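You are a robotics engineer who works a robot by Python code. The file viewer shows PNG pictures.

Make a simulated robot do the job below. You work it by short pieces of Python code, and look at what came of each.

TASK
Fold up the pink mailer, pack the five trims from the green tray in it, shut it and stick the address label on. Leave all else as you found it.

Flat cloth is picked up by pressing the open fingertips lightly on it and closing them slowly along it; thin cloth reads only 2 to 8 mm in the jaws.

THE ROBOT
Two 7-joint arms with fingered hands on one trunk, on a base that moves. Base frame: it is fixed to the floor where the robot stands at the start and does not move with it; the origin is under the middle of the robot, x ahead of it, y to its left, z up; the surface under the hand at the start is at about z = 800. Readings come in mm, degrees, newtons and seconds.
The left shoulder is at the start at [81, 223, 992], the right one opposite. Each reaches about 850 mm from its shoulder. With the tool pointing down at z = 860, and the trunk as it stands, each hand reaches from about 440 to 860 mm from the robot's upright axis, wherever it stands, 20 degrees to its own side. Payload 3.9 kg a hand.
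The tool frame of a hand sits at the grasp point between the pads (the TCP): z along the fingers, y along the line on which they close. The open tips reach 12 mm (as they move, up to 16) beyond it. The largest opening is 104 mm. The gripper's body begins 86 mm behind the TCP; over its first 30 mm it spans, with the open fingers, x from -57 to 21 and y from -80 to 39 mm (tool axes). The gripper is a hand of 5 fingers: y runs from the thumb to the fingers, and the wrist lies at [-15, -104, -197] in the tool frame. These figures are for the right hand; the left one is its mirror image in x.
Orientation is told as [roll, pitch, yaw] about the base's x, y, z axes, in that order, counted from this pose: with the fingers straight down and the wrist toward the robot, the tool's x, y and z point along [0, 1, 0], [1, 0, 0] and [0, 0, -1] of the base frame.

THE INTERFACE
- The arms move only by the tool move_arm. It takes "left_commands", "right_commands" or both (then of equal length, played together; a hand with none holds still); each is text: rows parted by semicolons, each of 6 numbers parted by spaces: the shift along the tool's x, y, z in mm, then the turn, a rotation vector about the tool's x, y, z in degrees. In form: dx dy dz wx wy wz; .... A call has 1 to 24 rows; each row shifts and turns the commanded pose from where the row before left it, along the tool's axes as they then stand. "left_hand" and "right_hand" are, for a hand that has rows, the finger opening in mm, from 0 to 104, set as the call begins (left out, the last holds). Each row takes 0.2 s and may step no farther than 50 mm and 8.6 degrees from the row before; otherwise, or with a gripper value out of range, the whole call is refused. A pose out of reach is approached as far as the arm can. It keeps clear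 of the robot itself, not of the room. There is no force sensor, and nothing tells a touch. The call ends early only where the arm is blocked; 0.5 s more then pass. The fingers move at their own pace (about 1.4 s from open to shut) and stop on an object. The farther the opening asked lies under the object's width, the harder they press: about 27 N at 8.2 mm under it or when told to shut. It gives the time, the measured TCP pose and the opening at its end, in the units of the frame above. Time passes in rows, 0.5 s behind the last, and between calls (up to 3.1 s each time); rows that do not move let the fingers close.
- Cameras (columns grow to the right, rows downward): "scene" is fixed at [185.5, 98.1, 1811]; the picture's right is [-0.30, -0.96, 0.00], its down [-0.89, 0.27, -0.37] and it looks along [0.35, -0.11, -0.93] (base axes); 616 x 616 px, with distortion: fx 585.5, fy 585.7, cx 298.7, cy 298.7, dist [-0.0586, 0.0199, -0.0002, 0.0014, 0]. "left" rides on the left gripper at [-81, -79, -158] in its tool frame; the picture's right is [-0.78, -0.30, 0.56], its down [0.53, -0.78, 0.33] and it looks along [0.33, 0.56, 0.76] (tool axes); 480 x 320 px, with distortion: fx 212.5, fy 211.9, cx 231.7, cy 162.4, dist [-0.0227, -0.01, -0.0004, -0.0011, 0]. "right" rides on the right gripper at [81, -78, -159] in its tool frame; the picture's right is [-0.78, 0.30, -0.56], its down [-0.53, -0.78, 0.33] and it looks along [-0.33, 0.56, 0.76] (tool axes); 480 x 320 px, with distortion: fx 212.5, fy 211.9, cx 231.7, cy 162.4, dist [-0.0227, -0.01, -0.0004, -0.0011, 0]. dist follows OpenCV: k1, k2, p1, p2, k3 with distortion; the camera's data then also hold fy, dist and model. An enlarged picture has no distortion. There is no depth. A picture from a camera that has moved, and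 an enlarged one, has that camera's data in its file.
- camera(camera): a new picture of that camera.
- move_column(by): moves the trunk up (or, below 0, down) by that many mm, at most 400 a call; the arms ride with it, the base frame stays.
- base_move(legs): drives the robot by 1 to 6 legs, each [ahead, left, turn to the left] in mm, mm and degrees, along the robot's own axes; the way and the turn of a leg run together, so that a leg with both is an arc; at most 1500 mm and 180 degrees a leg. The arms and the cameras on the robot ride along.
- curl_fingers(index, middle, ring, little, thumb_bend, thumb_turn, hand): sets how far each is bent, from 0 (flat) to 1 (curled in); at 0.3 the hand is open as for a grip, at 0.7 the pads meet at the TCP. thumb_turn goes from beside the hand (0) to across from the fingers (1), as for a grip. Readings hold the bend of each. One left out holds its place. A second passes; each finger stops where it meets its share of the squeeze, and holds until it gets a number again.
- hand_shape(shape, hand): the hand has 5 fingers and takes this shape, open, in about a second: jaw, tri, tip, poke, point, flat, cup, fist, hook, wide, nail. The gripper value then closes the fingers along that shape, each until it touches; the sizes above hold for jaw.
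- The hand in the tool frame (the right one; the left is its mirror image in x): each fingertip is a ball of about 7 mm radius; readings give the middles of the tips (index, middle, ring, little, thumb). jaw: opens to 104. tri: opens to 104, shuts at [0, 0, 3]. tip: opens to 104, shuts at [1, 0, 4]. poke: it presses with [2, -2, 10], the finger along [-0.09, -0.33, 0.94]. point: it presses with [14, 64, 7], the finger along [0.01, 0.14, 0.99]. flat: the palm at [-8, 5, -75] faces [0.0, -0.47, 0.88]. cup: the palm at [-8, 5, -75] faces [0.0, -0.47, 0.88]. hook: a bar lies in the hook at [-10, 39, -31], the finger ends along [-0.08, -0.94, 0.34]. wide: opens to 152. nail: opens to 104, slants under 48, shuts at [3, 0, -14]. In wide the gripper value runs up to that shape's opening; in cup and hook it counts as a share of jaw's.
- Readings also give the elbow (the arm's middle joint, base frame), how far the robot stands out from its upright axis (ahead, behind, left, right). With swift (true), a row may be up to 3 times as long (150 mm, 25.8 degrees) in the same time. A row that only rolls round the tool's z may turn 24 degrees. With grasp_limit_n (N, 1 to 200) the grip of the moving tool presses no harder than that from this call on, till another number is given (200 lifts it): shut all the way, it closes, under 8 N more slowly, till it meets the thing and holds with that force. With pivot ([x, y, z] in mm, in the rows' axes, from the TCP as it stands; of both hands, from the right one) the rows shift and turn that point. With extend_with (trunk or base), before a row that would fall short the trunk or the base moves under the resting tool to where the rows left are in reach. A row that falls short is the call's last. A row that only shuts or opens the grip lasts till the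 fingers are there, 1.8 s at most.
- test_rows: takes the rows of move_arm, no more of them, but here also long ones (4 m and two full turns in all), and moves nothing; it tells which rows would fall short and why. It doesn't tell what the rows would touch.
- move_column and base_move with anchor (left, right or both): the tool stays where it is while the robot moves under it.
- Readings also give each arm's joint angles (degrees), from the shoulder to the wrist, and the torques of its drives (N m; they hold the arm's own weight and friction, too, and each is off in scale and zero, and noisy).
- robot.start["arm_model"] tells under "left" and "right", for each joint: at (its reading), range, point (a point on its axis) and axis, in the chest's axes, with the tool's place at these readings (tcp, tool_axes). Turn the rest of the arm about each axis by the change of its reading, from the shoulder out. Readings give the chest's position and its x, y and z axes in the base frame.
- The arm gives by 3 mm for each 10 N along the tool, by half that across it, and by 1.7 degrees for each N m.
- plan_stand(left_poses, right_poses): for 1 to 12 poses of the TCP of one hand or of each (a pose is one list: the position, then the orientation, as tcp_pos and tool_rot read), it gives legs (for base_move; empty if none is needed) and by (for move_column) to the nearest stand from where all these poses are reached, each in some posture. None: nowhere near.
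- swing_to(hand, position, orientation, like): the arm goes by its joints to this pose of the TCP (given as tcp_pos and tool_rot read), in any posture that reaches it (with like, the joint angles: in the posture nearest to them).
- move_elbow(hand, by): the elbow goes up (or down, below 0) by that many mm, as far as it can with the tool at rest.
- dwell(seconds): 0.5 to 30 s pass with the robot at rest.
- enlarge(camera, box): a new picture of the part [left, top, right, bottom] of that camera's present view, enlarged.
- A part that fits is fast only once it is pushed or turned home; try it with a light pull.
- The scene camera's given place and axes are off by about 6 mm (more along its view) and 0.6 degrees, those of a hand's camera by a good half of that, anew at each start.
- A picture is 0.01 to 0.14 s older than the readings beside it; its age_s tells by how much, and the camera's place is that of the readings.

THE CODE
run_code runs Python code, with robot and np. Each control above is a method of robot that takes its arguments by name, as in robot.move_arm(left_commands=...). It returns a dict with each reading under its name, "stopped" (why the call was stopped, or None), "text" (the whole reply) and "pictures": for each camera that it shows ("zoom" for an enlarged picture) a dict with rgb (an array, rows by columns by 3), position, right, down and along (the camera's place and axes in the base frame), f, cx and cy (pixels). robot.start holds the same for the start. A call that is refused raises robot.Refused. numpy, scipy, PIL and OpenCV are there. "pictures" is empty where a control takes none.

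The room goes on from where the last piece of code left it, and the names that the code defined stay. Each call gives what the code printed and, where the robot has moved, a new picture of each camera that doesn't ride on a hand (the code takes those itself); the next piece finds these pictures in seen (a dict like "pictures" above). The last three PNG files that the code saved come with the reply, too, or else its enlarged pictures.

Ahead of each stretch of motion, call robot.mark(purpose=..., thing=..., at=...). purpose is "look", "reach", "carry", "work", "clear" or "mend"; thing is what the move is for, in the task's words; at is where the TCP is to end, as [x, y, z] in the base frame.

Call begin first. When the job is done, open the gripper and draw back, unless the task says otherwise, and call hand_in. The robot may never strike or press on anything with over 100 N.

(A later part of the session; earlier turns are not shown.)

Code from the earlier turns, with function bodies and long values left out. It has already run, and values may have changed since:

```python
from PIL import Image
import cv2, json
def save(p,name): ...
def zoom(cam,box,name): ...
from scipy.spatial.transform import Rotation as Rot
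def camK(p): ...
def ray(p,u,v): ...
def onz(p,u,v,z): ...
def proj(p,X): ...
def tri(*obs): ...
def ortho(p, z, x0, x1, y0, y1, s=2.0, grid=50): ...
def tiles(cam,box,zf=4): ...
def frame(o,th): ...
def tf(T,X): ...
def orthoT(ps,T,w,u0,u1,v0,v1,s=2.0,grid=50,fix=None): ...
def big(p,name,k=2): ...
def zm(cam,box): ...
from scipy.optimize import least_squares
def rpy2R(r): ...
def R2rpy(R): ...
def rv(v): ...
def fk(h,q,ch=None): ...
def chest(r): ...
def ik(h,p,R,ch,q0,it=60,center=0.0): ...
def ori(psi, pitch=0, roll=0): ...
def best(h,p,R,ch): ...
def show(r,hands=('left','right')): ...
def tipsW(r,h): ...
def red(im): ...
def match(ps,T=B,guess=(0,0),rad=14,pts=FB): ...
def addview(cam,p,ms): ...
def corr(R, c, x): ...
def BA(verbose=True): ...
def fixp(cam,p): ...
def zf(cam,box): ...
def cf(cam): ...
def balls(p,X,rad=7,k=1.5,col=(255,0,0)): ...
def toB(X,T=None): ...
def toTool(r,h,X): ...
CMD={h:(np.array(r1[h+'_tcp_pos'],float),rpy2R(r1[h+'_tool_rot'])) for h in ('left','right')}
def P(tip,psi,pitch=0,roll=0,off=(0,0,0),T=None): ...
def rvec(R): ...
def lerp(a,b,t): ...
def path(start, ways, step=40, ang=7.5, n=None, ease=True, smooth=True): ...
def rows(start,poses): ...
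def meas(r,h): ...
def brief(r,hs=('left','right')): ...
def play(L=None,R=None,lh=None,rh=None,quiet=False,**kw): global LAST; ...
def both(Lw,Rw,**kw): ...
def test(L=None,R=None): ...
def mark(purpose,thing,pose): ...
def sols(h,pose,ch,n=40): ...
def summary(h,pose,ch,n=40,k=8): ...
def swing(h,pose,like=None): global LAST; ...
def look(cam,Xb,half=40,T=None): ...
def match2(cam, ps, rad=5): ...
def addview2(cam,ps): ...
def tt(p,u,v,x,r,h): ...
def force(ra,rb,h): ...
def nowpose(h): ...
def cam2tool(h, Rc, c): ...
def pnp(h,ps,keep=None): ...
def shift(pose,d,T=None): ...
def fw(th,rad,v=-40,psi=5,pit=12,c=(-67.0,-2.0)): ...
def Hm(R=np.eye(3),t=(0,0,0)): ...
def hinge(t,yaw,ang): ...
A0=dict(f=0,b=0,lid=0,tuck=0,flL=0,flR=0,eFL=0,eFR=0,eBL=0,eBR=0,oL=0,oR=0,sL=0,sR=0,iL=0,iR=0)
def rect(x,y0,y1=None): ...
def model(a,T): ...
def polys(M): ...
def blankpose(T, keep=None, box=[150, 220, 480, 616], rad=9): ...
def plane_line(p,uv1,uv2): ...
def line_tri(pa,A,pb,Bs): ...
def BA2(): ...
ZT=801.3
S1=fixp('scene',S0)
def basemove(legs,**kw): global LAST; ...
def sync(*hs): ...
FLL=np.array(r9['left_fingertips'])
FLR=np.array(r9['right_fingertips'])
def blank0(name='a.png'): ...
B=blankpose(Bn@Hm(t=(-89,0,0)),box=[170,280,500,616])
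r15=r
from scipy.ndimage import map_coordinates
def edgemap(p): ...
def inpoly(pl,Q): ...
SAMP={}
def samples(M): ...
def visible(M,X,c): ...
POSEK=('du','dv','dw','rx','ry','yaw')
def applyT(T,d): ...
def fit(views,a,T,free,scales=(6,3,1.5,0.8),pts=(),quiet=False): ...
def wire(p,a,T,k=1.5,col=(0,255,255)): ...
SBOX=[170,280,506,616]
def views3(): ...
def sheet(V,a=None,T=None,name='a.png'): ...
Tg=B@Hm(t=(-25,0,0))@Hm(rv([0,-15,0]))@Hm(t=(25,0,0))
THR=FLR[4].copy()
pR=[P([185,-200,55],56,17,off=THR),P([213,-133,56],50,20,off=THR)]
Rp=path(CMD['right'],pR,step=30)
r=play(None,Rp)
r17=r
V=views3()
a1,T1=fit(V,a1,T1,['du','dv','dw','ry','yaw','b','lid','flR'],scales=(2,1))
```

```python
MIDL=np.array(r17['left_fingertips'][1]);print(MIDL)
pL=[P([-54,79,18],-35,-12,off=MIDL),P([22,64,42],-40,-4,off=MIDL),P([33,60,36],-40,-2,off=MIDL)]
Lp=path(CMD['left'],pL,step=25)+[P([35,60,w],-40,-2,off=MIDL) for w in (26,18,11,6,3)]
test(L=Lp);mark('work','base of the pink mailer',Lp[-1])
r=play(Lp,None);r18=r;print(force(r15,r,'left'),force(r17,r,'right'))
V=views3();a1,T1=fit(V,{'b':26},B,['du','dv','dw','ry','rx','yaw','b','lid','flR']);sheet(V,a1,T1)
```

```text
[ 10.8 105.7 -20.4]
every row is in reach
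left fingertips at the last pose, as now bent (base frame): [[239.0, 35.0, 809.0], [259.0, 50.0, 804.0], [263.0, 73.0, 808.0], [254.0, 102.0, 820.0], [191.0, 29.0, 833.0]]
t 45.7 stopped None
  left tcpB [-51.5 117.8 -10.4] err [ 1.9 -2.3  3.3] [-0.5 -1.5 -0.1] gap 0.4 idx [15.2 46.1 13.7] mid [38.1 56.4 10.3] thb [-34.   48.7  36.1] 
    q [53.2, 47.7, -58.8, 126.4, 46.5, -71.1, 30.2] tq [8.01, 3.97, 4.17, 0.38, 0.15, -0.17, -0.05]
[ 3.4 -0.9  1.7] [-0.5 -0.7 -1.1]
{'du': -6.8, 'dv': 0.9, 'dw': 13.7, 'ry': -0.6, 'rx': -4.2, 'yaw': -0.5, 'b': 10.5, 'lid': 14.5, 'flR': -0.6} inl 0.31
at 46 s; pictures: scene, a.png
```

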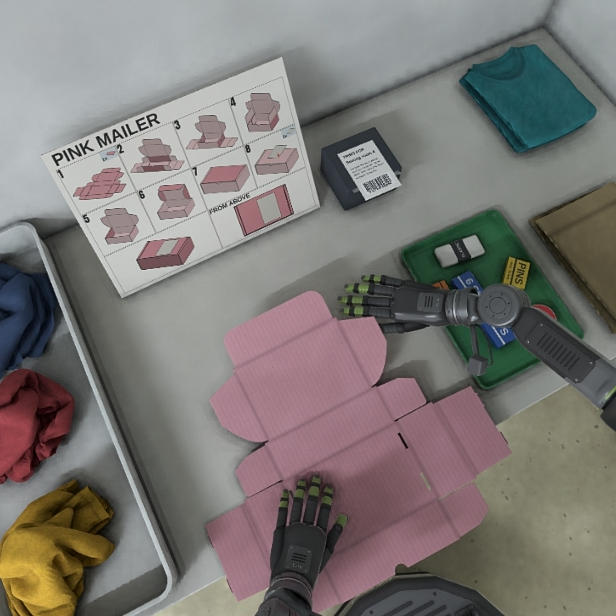

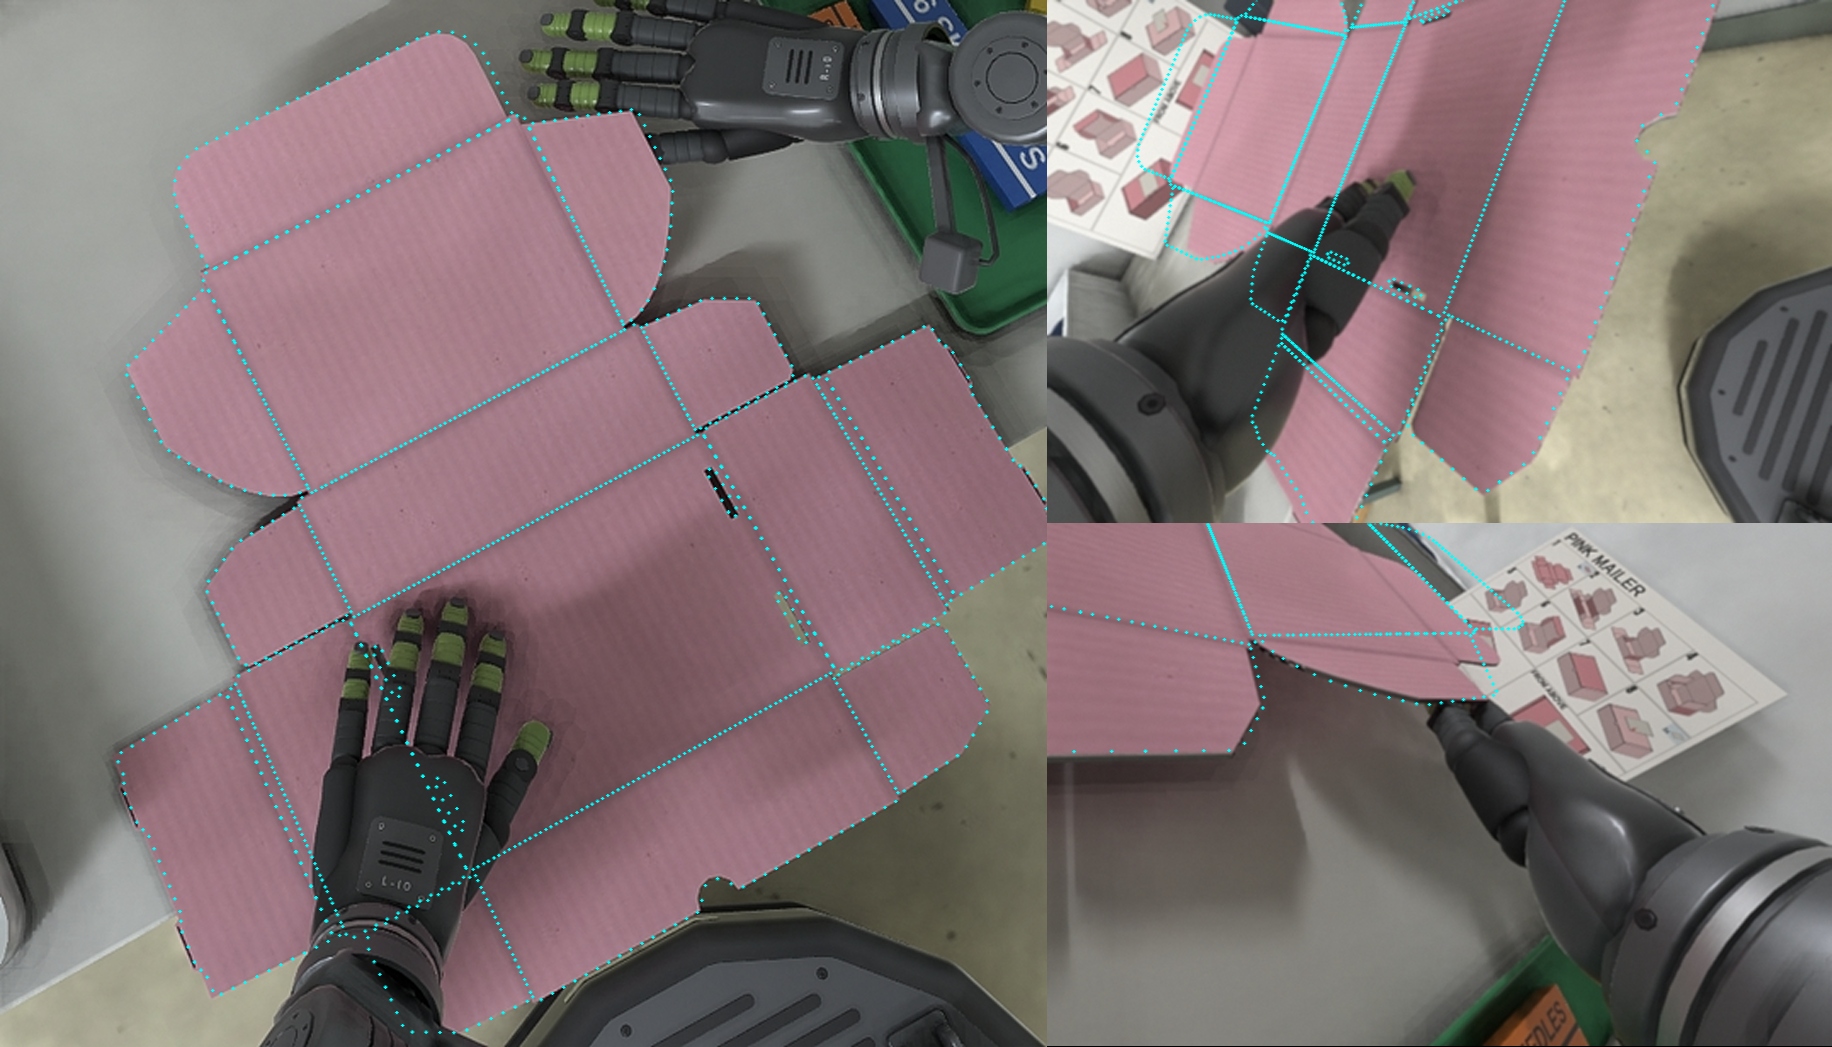

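```python
a1,T1=fit(V,{'b':14,'lid':2,'flR':15,'oL':4},T1,['du','dv','dw','ry','rx','yaw','b','lid','flR','oL','oR','f','tuck']);sheet(V,a1,T1)
def tinfo(T): 
    D=np.linalg.inv(B)@T;print('pose in B',D[:3,3],Rot.from_matrix(D[:3,:3]).as_euler('xyz',degrees=True))
tinfo(T1);print(r18['left_fingertips'],r18['left_bend'])
```

```text
{'du': -0.3, 'dv': -0.0, 'dw': -2.6, 'ry': -1.2, 'rx': -0.2, 'yaw': 0.1, 'b': 7.7, 'lid': 7.7, 'flR': 11.7, 'oL': 4.8, 'oR': 1.9, 'f': 1.5, 'tuck': -1.7} inl 0.38
pose in B [-7.1  0.7 11.1] [-4.4 -1.8 -0.4]
[[-11.8, 97.0, -25.0], [10.8, 107.9, -21.6], [32.4, 97.4, -23.7], [55.4, 74.8, -36.0], [-41.4, 57.4, -47.2]] [0.0, 0.0, 0.0, 0.0, 0.7, 0.0]
at 46 s; pictures: a.png
```

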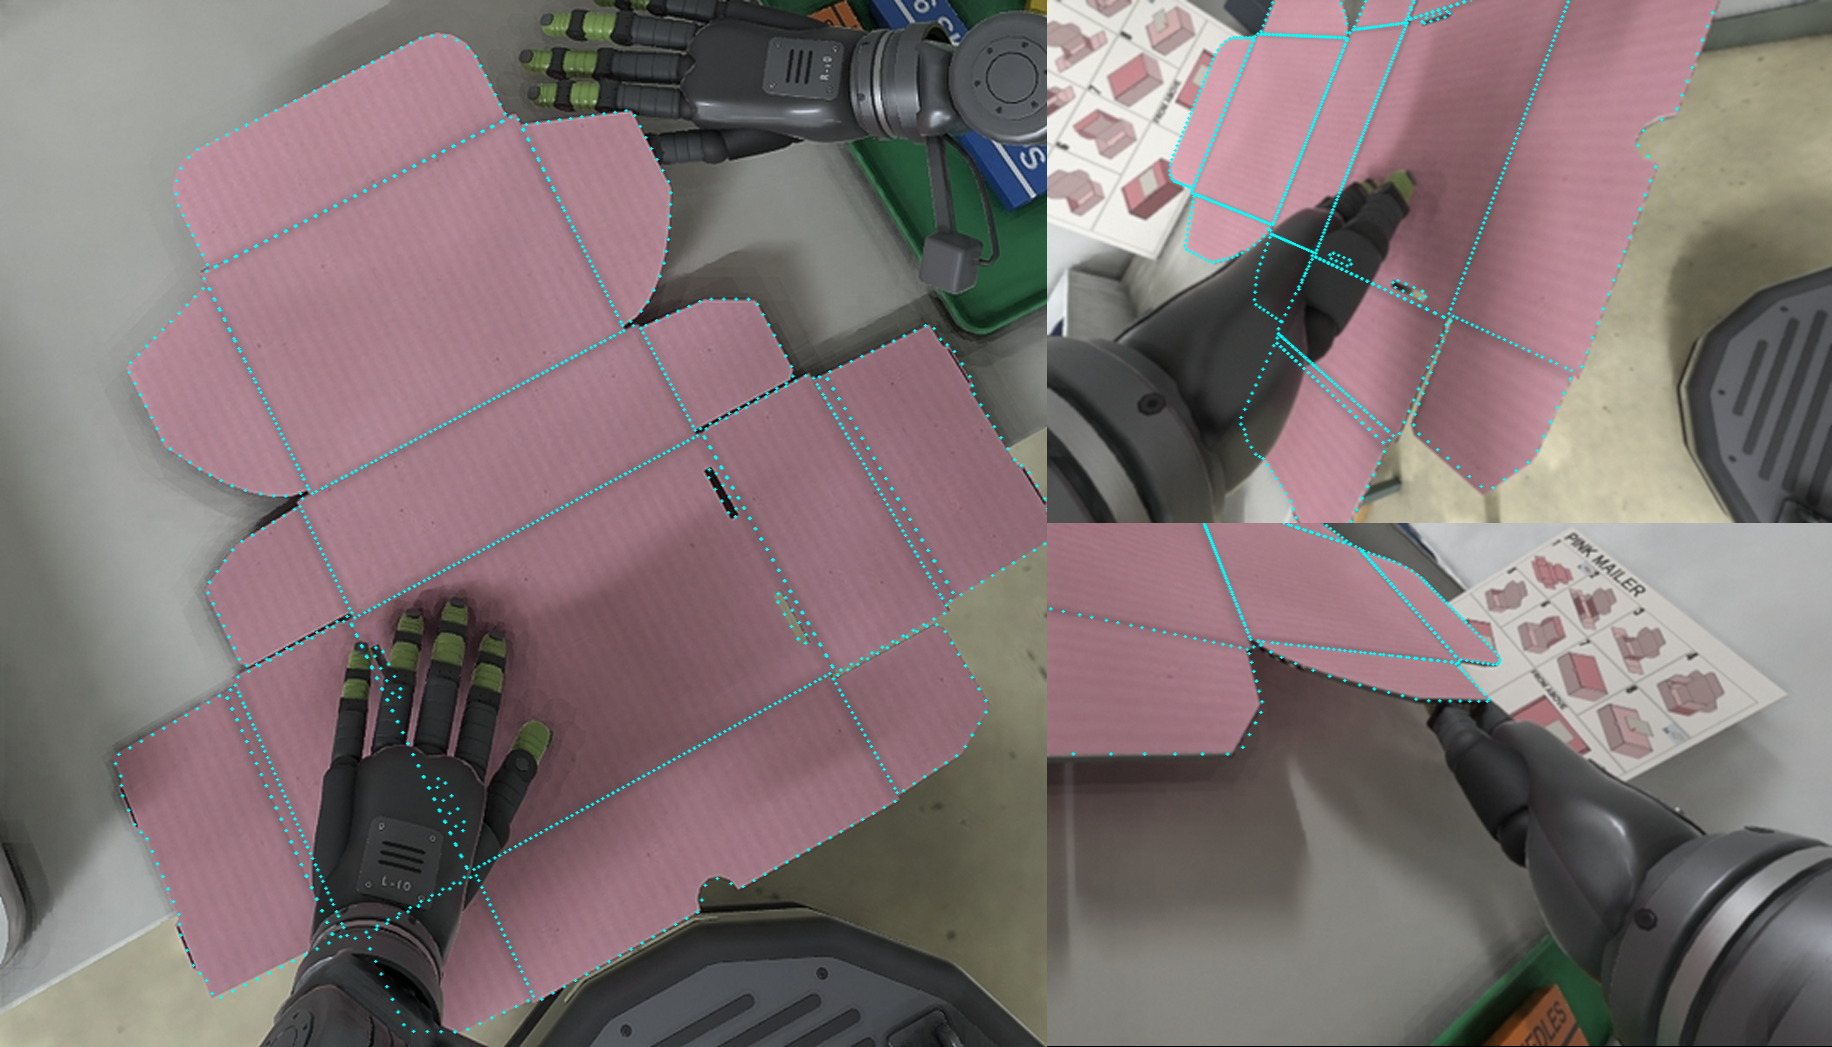

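```python
Bold=B.copy();B=B@Hm(rv([0,0,-0.4]),(-6.5,0.5,0))
MIDL=FLL[1].copy()
pL=[P([45,20,2],-39,-2,off=MIDL),P([46,-20,-3],-38,-2,off=MIDL)]
pR=[P([192,-100,54],56,24,off=THR),P([151,-87,48],63,28,off=THR)]
Lp,Rp=both(pL,pR,step=16);test(Lp,Rp);mark('work','back wall of the pink mailer',pR[-1])
r=play(Lp,Rp);r19=r;print(force(r15,r,'left'),force(r17,r,'right'))
V=views3();a1,T1=fit(V,{'b':33,'lid':4,'flR':8},B,['du','dv','dw','ry','rx','yaw','b','lid','flR','eBR','tuck']);sheet(V,a1,T1)
```

```text
every row is in reach
left fingertips at the last pose, as now bent (base frame): [[258.0, -43.0, 804.0], [279.0, -28.0, 801.0], [280.0, -4.0, 803.0], [271.0, 26.0, 816.0], [210.0, -50.0, 827.0]]
right fingertips at the last pose, as now bent (base frame): [[431.0, -40.0, 847.0], [456.0, -36.0, 842.0], [475.0, -51.0, 847.0], [488.0, -82.0, 849.0], [391.0, -75.0, 848.0]]
t 47.6 stopped None
  left tcpB [-42.1  37.9 -13.1] err [2.4 0.1 6.2] [-0.9 -2.3  0.2] gap 0.4 idx [ 26.  -30.6  12.2] mid [ 48.4 -18.3   6.4] thb [-22.5 -30.   34.3] 
    q [56.0, 33.0, -63.9, 122.0, 37.3, -78.2, 38.6] tq [8.13, 0.47, 2.73, 0.23, 0.68, 0.24, -0.15]
  right tcpB [ 175.2 -130.8  -19. ] err [ 0.8 -0.8  1.2] [1.1 0.5 0.5] gap 96.1 idx [197.1 -61.1  49.7] mid [222.6 -61.7  42.3] thb [151.9 -90.3  49.5] 
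    q [72.8, 35.3, -77.0, 56.9, 141.5, -43.4, -80.9] tq [17.38, -3.57, 5.52, 5.65, 1.03, -0.96, -0.15]
[3.7 2.9 4.2] [ 4.4 -7.6  2.7]
{'du': -12.4, 'dv': -41.5, 'dw': 2.3, 'ry': -1.2, 'rx': -0.3, 'yaw': -9.0, 'b': 35.4, 'lid': 7.4, 'flR': -4.8, 'eBR': -52.5, 'tuck': -21.3} inl 0.3
at 48 s; pictures: scene, a.png
```

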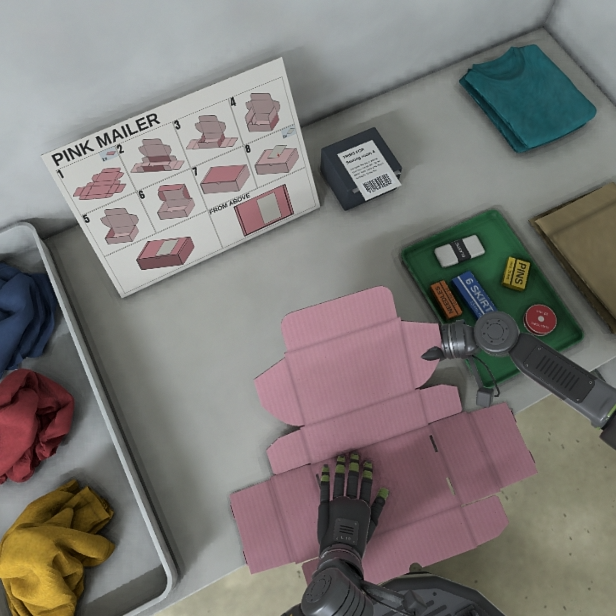

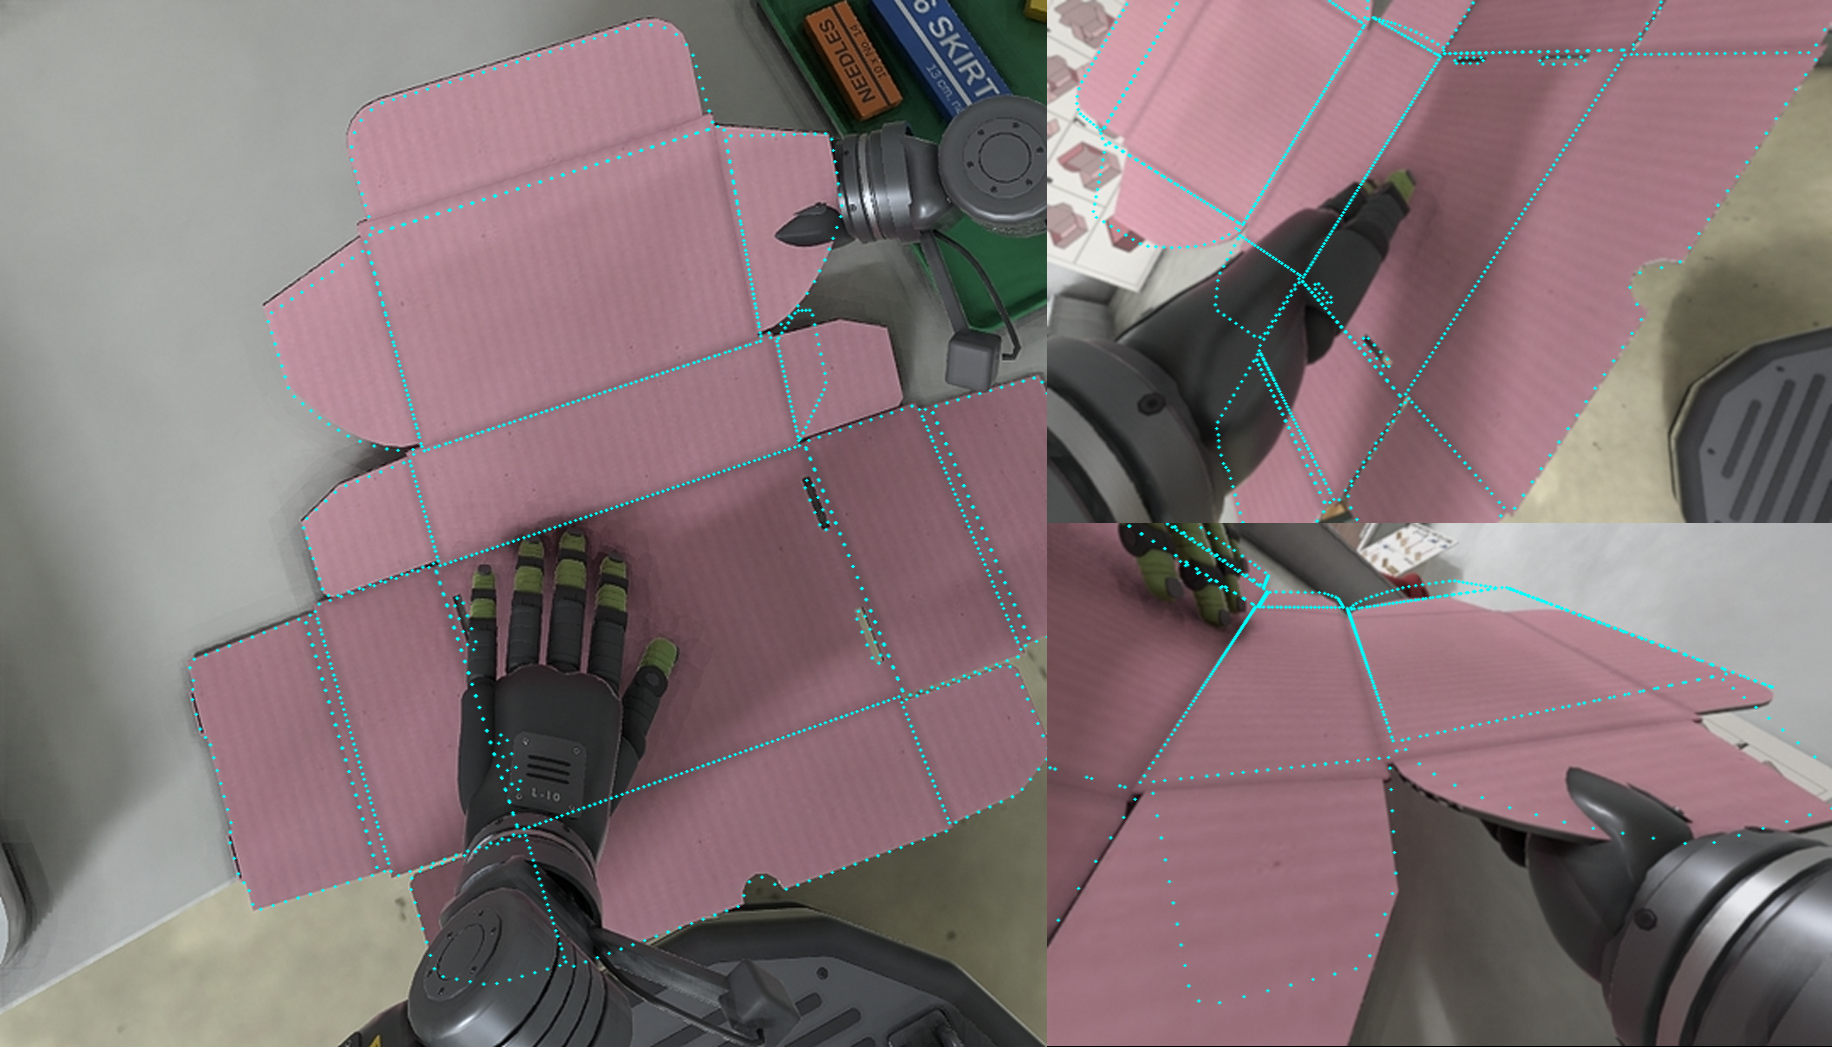

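```python
a1,T1=fit(V,{'b':28,'lid':5,'flR':10},T1,['du','dv','dw','ry','rx','yaw','b','lid','flR','eBR','tuck'],scales=(4,2,1));sheet(V,a1,T1);tinfo(T1)
def flat(T): return frame([T[0,3],T[1,3],ZT],np.degrees(np.arctan2(T[1,0],T[0,0])))
Bn=flat(T1);EDGE=np.array([onz(S1,u,v,ZT) for u,v in [(200,592),(600,362)]]);print(toB(EDGE,Bn))
print(toB(tipsW(r19,'right'),Bn),toB(tipsW(r19,'left'),Bn),toB(chest(r19)[0],Bn))
```

```text
{'du': 0.0, 'dv': 0.1, 'dw': 1.6, 'ry': 1.3, 'rx': 0.3, 'yaw': 0.1, 'b': 33.7, 'lid': 4.3, 'flR': 5.6, 'eBR': 1.4, 'tuck': 0.8} inl 0.38
pose in B [-12.5 -41.4   3.9] [ 0.   0.1 -8.9]
[[ -63.1  332.1    0. ]
 [  75.6 -444.7    0. ]]
[[210.1  12.8  49.7]
 [235.3  16.2  42.3]
 [253.6   0.6  49.6]
 [267.  -30.6  48.9]
 [170.  -23.   49.5]] [[ 36.3  16.6  12.2]
 [ 56.6  32.2   6.4]
 [ 59.2  55.   11.4]
 [ 51.9  84.7  24.6]
 [-11.6   9.7  34.3]] [-455.2  -14.2  287. ]
at 48 s; pictures: a.png
```

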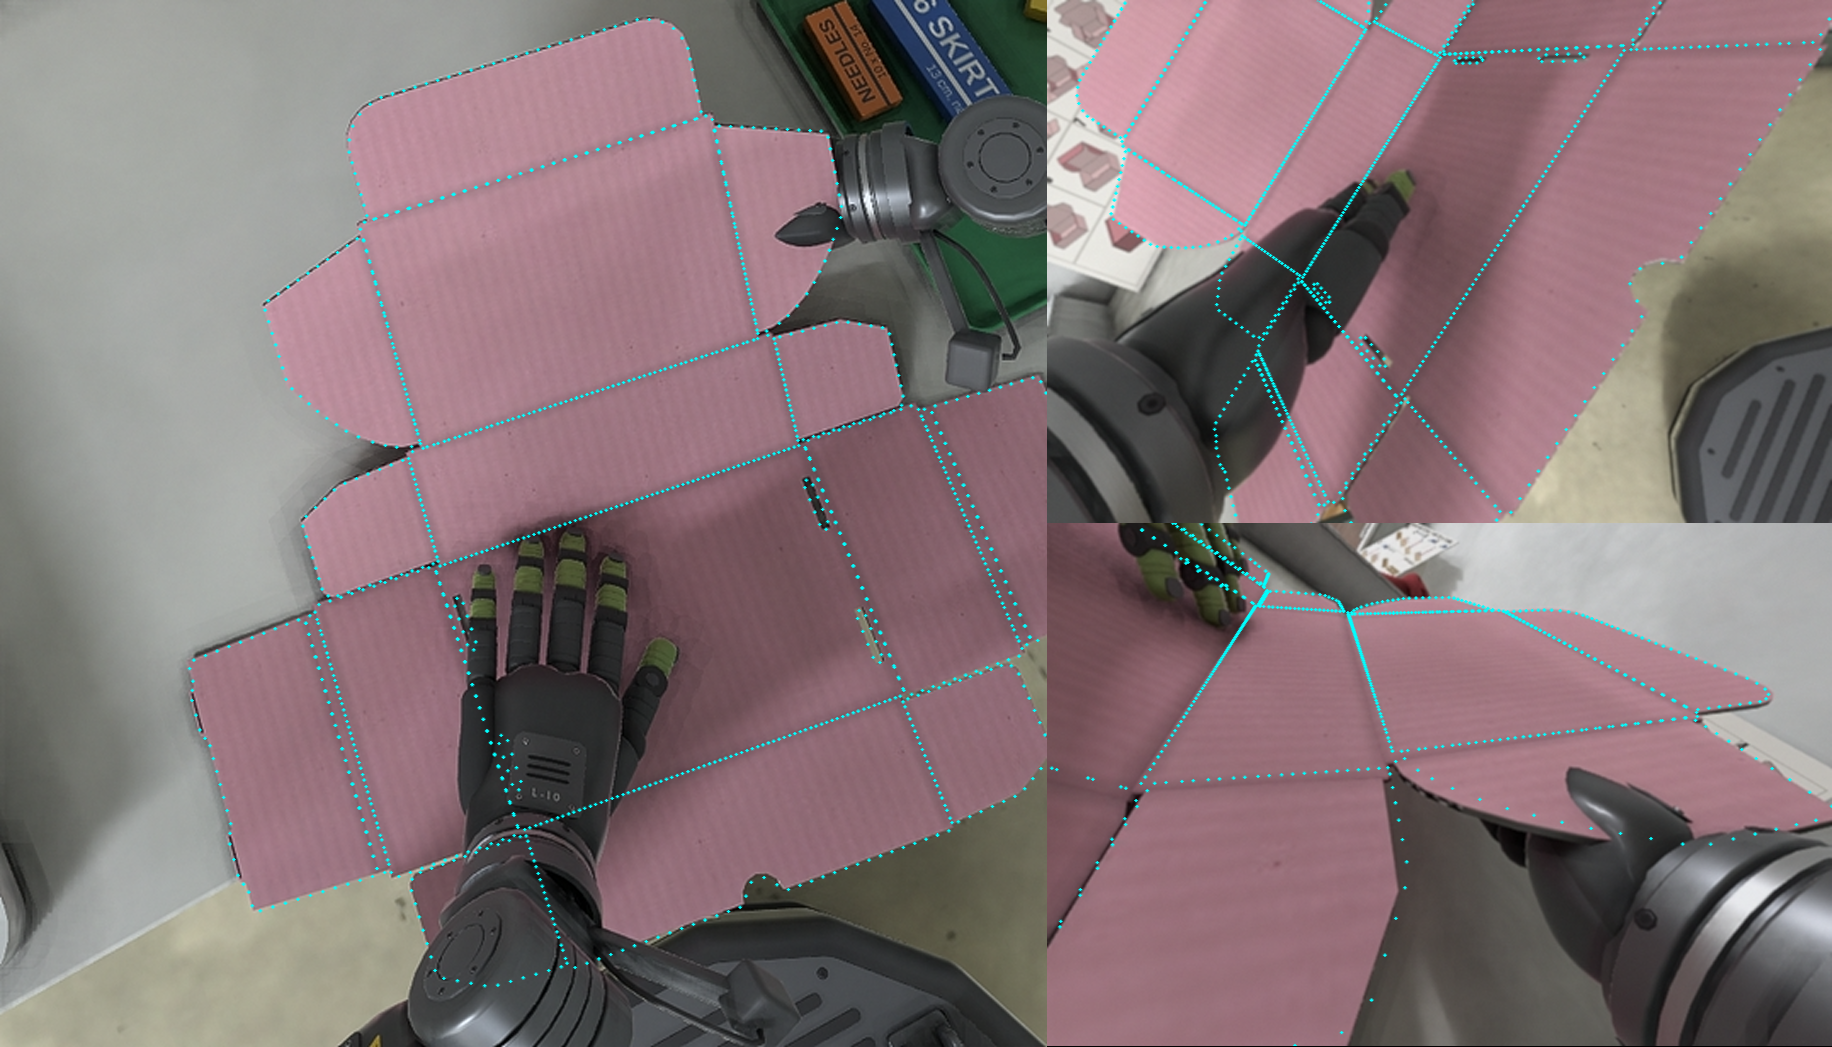

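```python
B=Bn
def bw(th,v=-83,r=85):
    t=np.radians(th);psi=np.interp(th,[36,60,90,115],[72,80,89,93]);pit=np.interp(th,[36,60,90,115],[28,20,11,10])
    return P([69+r*np.cos(t)+9*np.sin(t),v,1+r*np.sin(t)-9*np.cos(t)],psi,pit,off=THR)
Rp=path(CMD['right'],[P([160,-60,47],72,28,off=THR),bw(38)],step=20,ease=False)+[bw(t) for t in (45,54,63,72,80,86,90)]
test(R=Rp);mark('work','back wall of the pink mailer',bw(112))
r=play(None,Rp);r20=r;print(force(r15,r,'left'),force(r17,r,'right'))
V=views3();a1,T1=fit(V,{'b':88,'lid':2,'flR':2},B@Hm(t=(0,0,2.5)),['du','dv','dw','yaw','b','lid','flR','eBR','tuck']);sheet(V,a1,T1)
```

```text
every row is in reach
right fingertips at the last pose, as now bent (base frame): [[330.0, -97.0, 872.0], [353.0, -89.0, 863.0], [375.0, -95.0, 872.0], [397.0, -119.0, 880.0], [301.0, -140.0, 886.0]]
t 50.4 stopped None
  right tcpB [ 116.2 -131.4   27.9] err [-1.4 -1.3 -1. ] [0.  0.2 0. ] gap 96.1 idx [105.4 -41.5  71. ] mid [128.7 -33.3  62.4] thb [ 77.5 -83.9  86.8] 
    q [85.6, 48.0, -85.7, 75.3, 127.8, -59.8, -68.7] tq [17.47, 1.15, 6.65, 2.2, 0.86, -0.28, -0.1]
[ 1.2 -5.   3.3] [ 3.4 -0.1  2.2]
{'du': -9.4, 'dv': 6.1, 'dw': 0.3, 'yaw': -13.2, 'b': 72.5, 'lid': 37.8, 'flR': -63.7, 'eBR': 106.2, 'tuck': -13.6} inl 0.34
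at 50 s; pictures: scene, a.png
```

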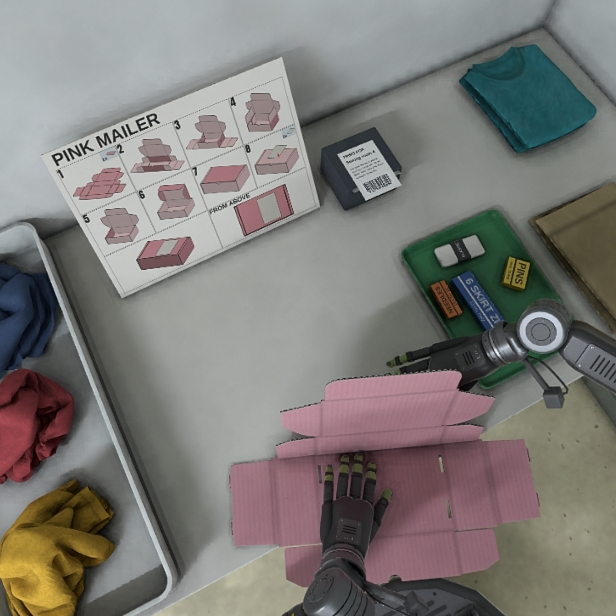

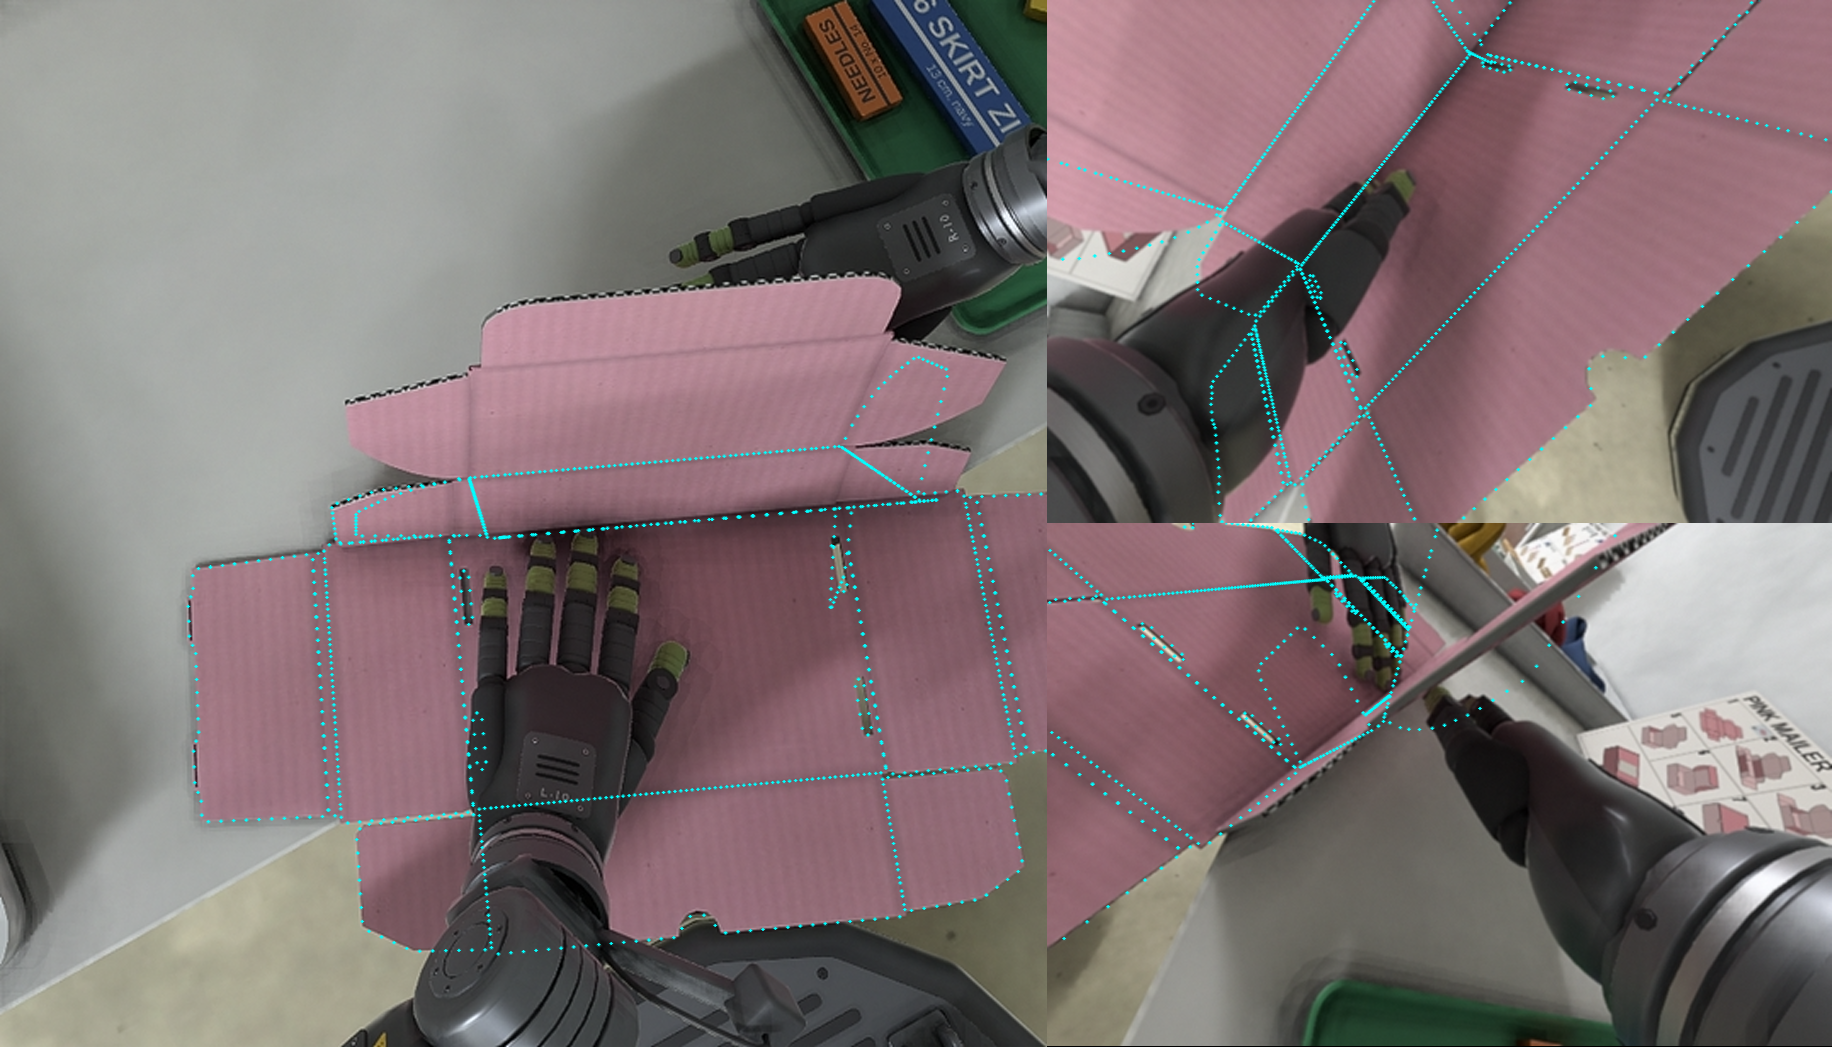

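```python
a1,T1=fit(V,{'b':74,'lid':3,'flR':2},T1,['du','dv','dw','yaw','b','lid','flR','eBR','tuck'],scales=(3,1.5,0.8));sheet(V,a1,T1)
B=flat(T1);print(B[:2,3],np.degrees(np.arctan2(B[1,0],B[0,0])),'edge',toB(EDGE),'\nL',toB(tipsW(r20,'left')),'\nR',toB(tipsW(r20,'right')),toB(chest(r20)[0]))
MCP=np.array([[9,29,-62],[-9,31,-60],[-26,28,-62],[-42,21,-66.]]);LNK=np.array([[33,25,18],[38,28,19],[35,26,18],[26,20,16.]])
def handmodel(h,tips):
    sg=np.array([1 if h=='right' else -1,1,1]);tips=np.array(tips,float)*sg;S=[]
    def seg(a,b,r0,r1,nm):
        n=max(2,int(np.linalg.norm(np.array(b)-a)/7)+1)
        for t in np.linspace(0,1,n): S.append((np.array(a)+(np.array(b)-np.array(a))*t,r0+(r1-r0)*t,nm))
    for i,nm in enumerate(('idx','mid','ring','lit')):
        def pts(x):
            a=np.radians(28+np.array([x[0],x[0]+x[1],x[0]+1.8*x[1]]));return MCP[i,1:]+np.cumsum(LNK[i][:,None]*np.c_[np.cos(a),np.sin(a)],0)
        o=least_squares(lambda x:pts(x)[-1]-tips[i,1:],[30,30],bounds=([-15,-1],[110,120]));Q=pts(o.x);Q[-1]=tips[i,1:]
        xs=np.interp([.42,.76,1],[0,1],[MCP[i,0],tips[i,0]]);J=[MCP[i]]+[np.r_[x,q] for x,q in zip(xs,Q)]
        seg(J[0],J[1],10,8.5,nm+'1');seg(J[1],J[2],8.5,7.5,nm+'2');seg(J[2],J[3],7.5,6.5,nm+'3')
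    t=tips[4];f=np.clip(t[0]/40,0,1);base=np.array([8,-32,-80])*(1-f)+np.array([30,-10,-80])*f
    d=t-base;Ld=np.linalg.norm(d);d/=Ld;out=np.array([f,-(1-f),0]);out-=d*(out@d);out/=np.linalg.norm(out)
    l1,l2=58,26;x=min(l1,(l1*l1-l2*l2+Ld*Ld)/(2*Ld));ip=base+d*x+out*np.sqrt(max(0,l1*l1-x*x))*(1-0.75*f)
    seg(base,(base+ip)/2,17,14,'thenar');seg((base+ip)/2,ip,11,10,'th2');seg(ip,t,10,7,'th3')
    for x in (8,-15,-40): seg([x,20,-70],[x*0.7-5,-28,-102],13,19,'palm')
    seg([-15,-38,-109],[-15,-75,-158],28,29,'flange');seg([-15,-85,-172],[-15,-104,-197],33,45,'wrist')
    seg([15,-68,-152],[84,-84,-167],8,8,'camarm');S.append((np.array([85,-85,-168.]),21,'cam'))
    return np.array([s_[0] for s_ in S])*sg,np.array([s_[1] for s_ in S]),[s_[2] for s_ in S]
def pdist(T,pl,X):
    Xl=(X-T[:3,3])@T[:3,:3];pl=np.array(pl,float);Q=Xl[:,:2];d2=np.full(len(X),1e9)
    for a_,b_ in zip(pl,np.roll(pl,-1,0)):
        e=b_-a_;t=np.clip((Q-a_)@e/(e@e),0,1);d2=np.minimum(d2,((Q-a_-t[:,None]*e)**2).sum(1))
    d2[inpoly(pl,Q)]=0;return np.sqrt(d2+Xl[:,2]**2),Xl
def clear(HM,pose,a,T,k=4,skip=(),lim=99):
    C,Rr,N=HM;X=C@pose[1].T+pose[0];out=[]
    for nm,(Tp,pl) in model(a,T).items():
        if nm.startswith('slot') or nm in skip: continue
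        d,Xl=pdist(Tp,pl,X);d=d-Rr-0.9
        for part in set(N):
            i=min((j for j in range(len(N)) if N[j]==part),key=lambda j:d[j]);out.append((round(float(d[i]),1),part,nm,'in' if Xl[i,2]>0 else 'out',tuple(int(q) for q in Xl[i,:2])))
    out.sort();return [o for o in out[:k] if o[0]<lim]
HR=handmodel('right',r20['right_fingertips']);HL=handmodel('left',r20['left_fingertips'])
print(clear(HR,meas(r20,'right'),a1,T1@Hm(t=(0,0,-2.5))));print(clear(HL,meas(r20,'left'),a1,T1@Hm(t=(0,0,-2.5)),6))
def drawhand(im,p,HM,pose,k):
    X=HM[0]@pose[1].T+pose[0];uv=(proj(p,X)+.5)*k-.5;dep=(X-p['position'])@p['along']
    for (u,v),r_,d in zip(uv,HM[1],dep): cv2.circle(im,(int(u),int(v)),int(r_*p['f']/d*k),(255,255,0),1,cv2.LINE_AA)
    return im
S_=zf('scene',[280,280,616,616]);im=wire(S_,a1,T1,2);Image.fromarray(drawhand(drawhand(im,S_,HR,meas(r20,'right'),2),S_,HL,meas(r20,'left'),2)).save('b.png')
```

```text
{'du': -0.7, 'dv': 0.3, 'dw': 0.7, 'yaw': 0.2, 'b': 74.2, 'lid': 2.1, 'flR': 7.3, 'eBR': 0.2, 'tuck': 1.9} inl 0.38
[211.2 -52.2] -12.021456726134437 edge [[-125.1  305.4    0. ]
 [ 184.9 -420.3    0. ]] 
L [[40.9 15.1 11.5]
 [58.4 34.2  6.2]
 [55.5 57.3 10.9]
 [41.6 84.5 23.1]
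 [-4.6 -1.5 33.7]] 
R [[123.3 -20.7  71. ]
 [144.   -7.5  62.4]
 [167.   -9.7  70.8]
 [194.  -29.   78.3]
 [105.6 -68.3  86.8]] [-429.3 -120.6  286.6]
[(3.2, 'th2', 'lid', 'out', (27, -87)), (3.2, 'th3', 'lid', 'out', (27, -87)), (6.0, 'th2', 'flR', 'out', (-3, 30)), (6.0, 'th3', 'flR', 'out', (-11, 27))]
[(-3.3, 'mid3', 'base', 'in', (58, 34)), (1.4, 'ring3', 'base', 'in', (55, 57)), (2.1, 'idx3', 'base', 'in', (40, 15)), (3.9, 'mid3', 'b', 'in', (1, 34)), (5.3, 'mid2', 'base', 'in', (41, 38)), (8.0, 'ring3', 'b', 'in', (4, 57))]
at 50 s; pictures: a.png, b.png
```

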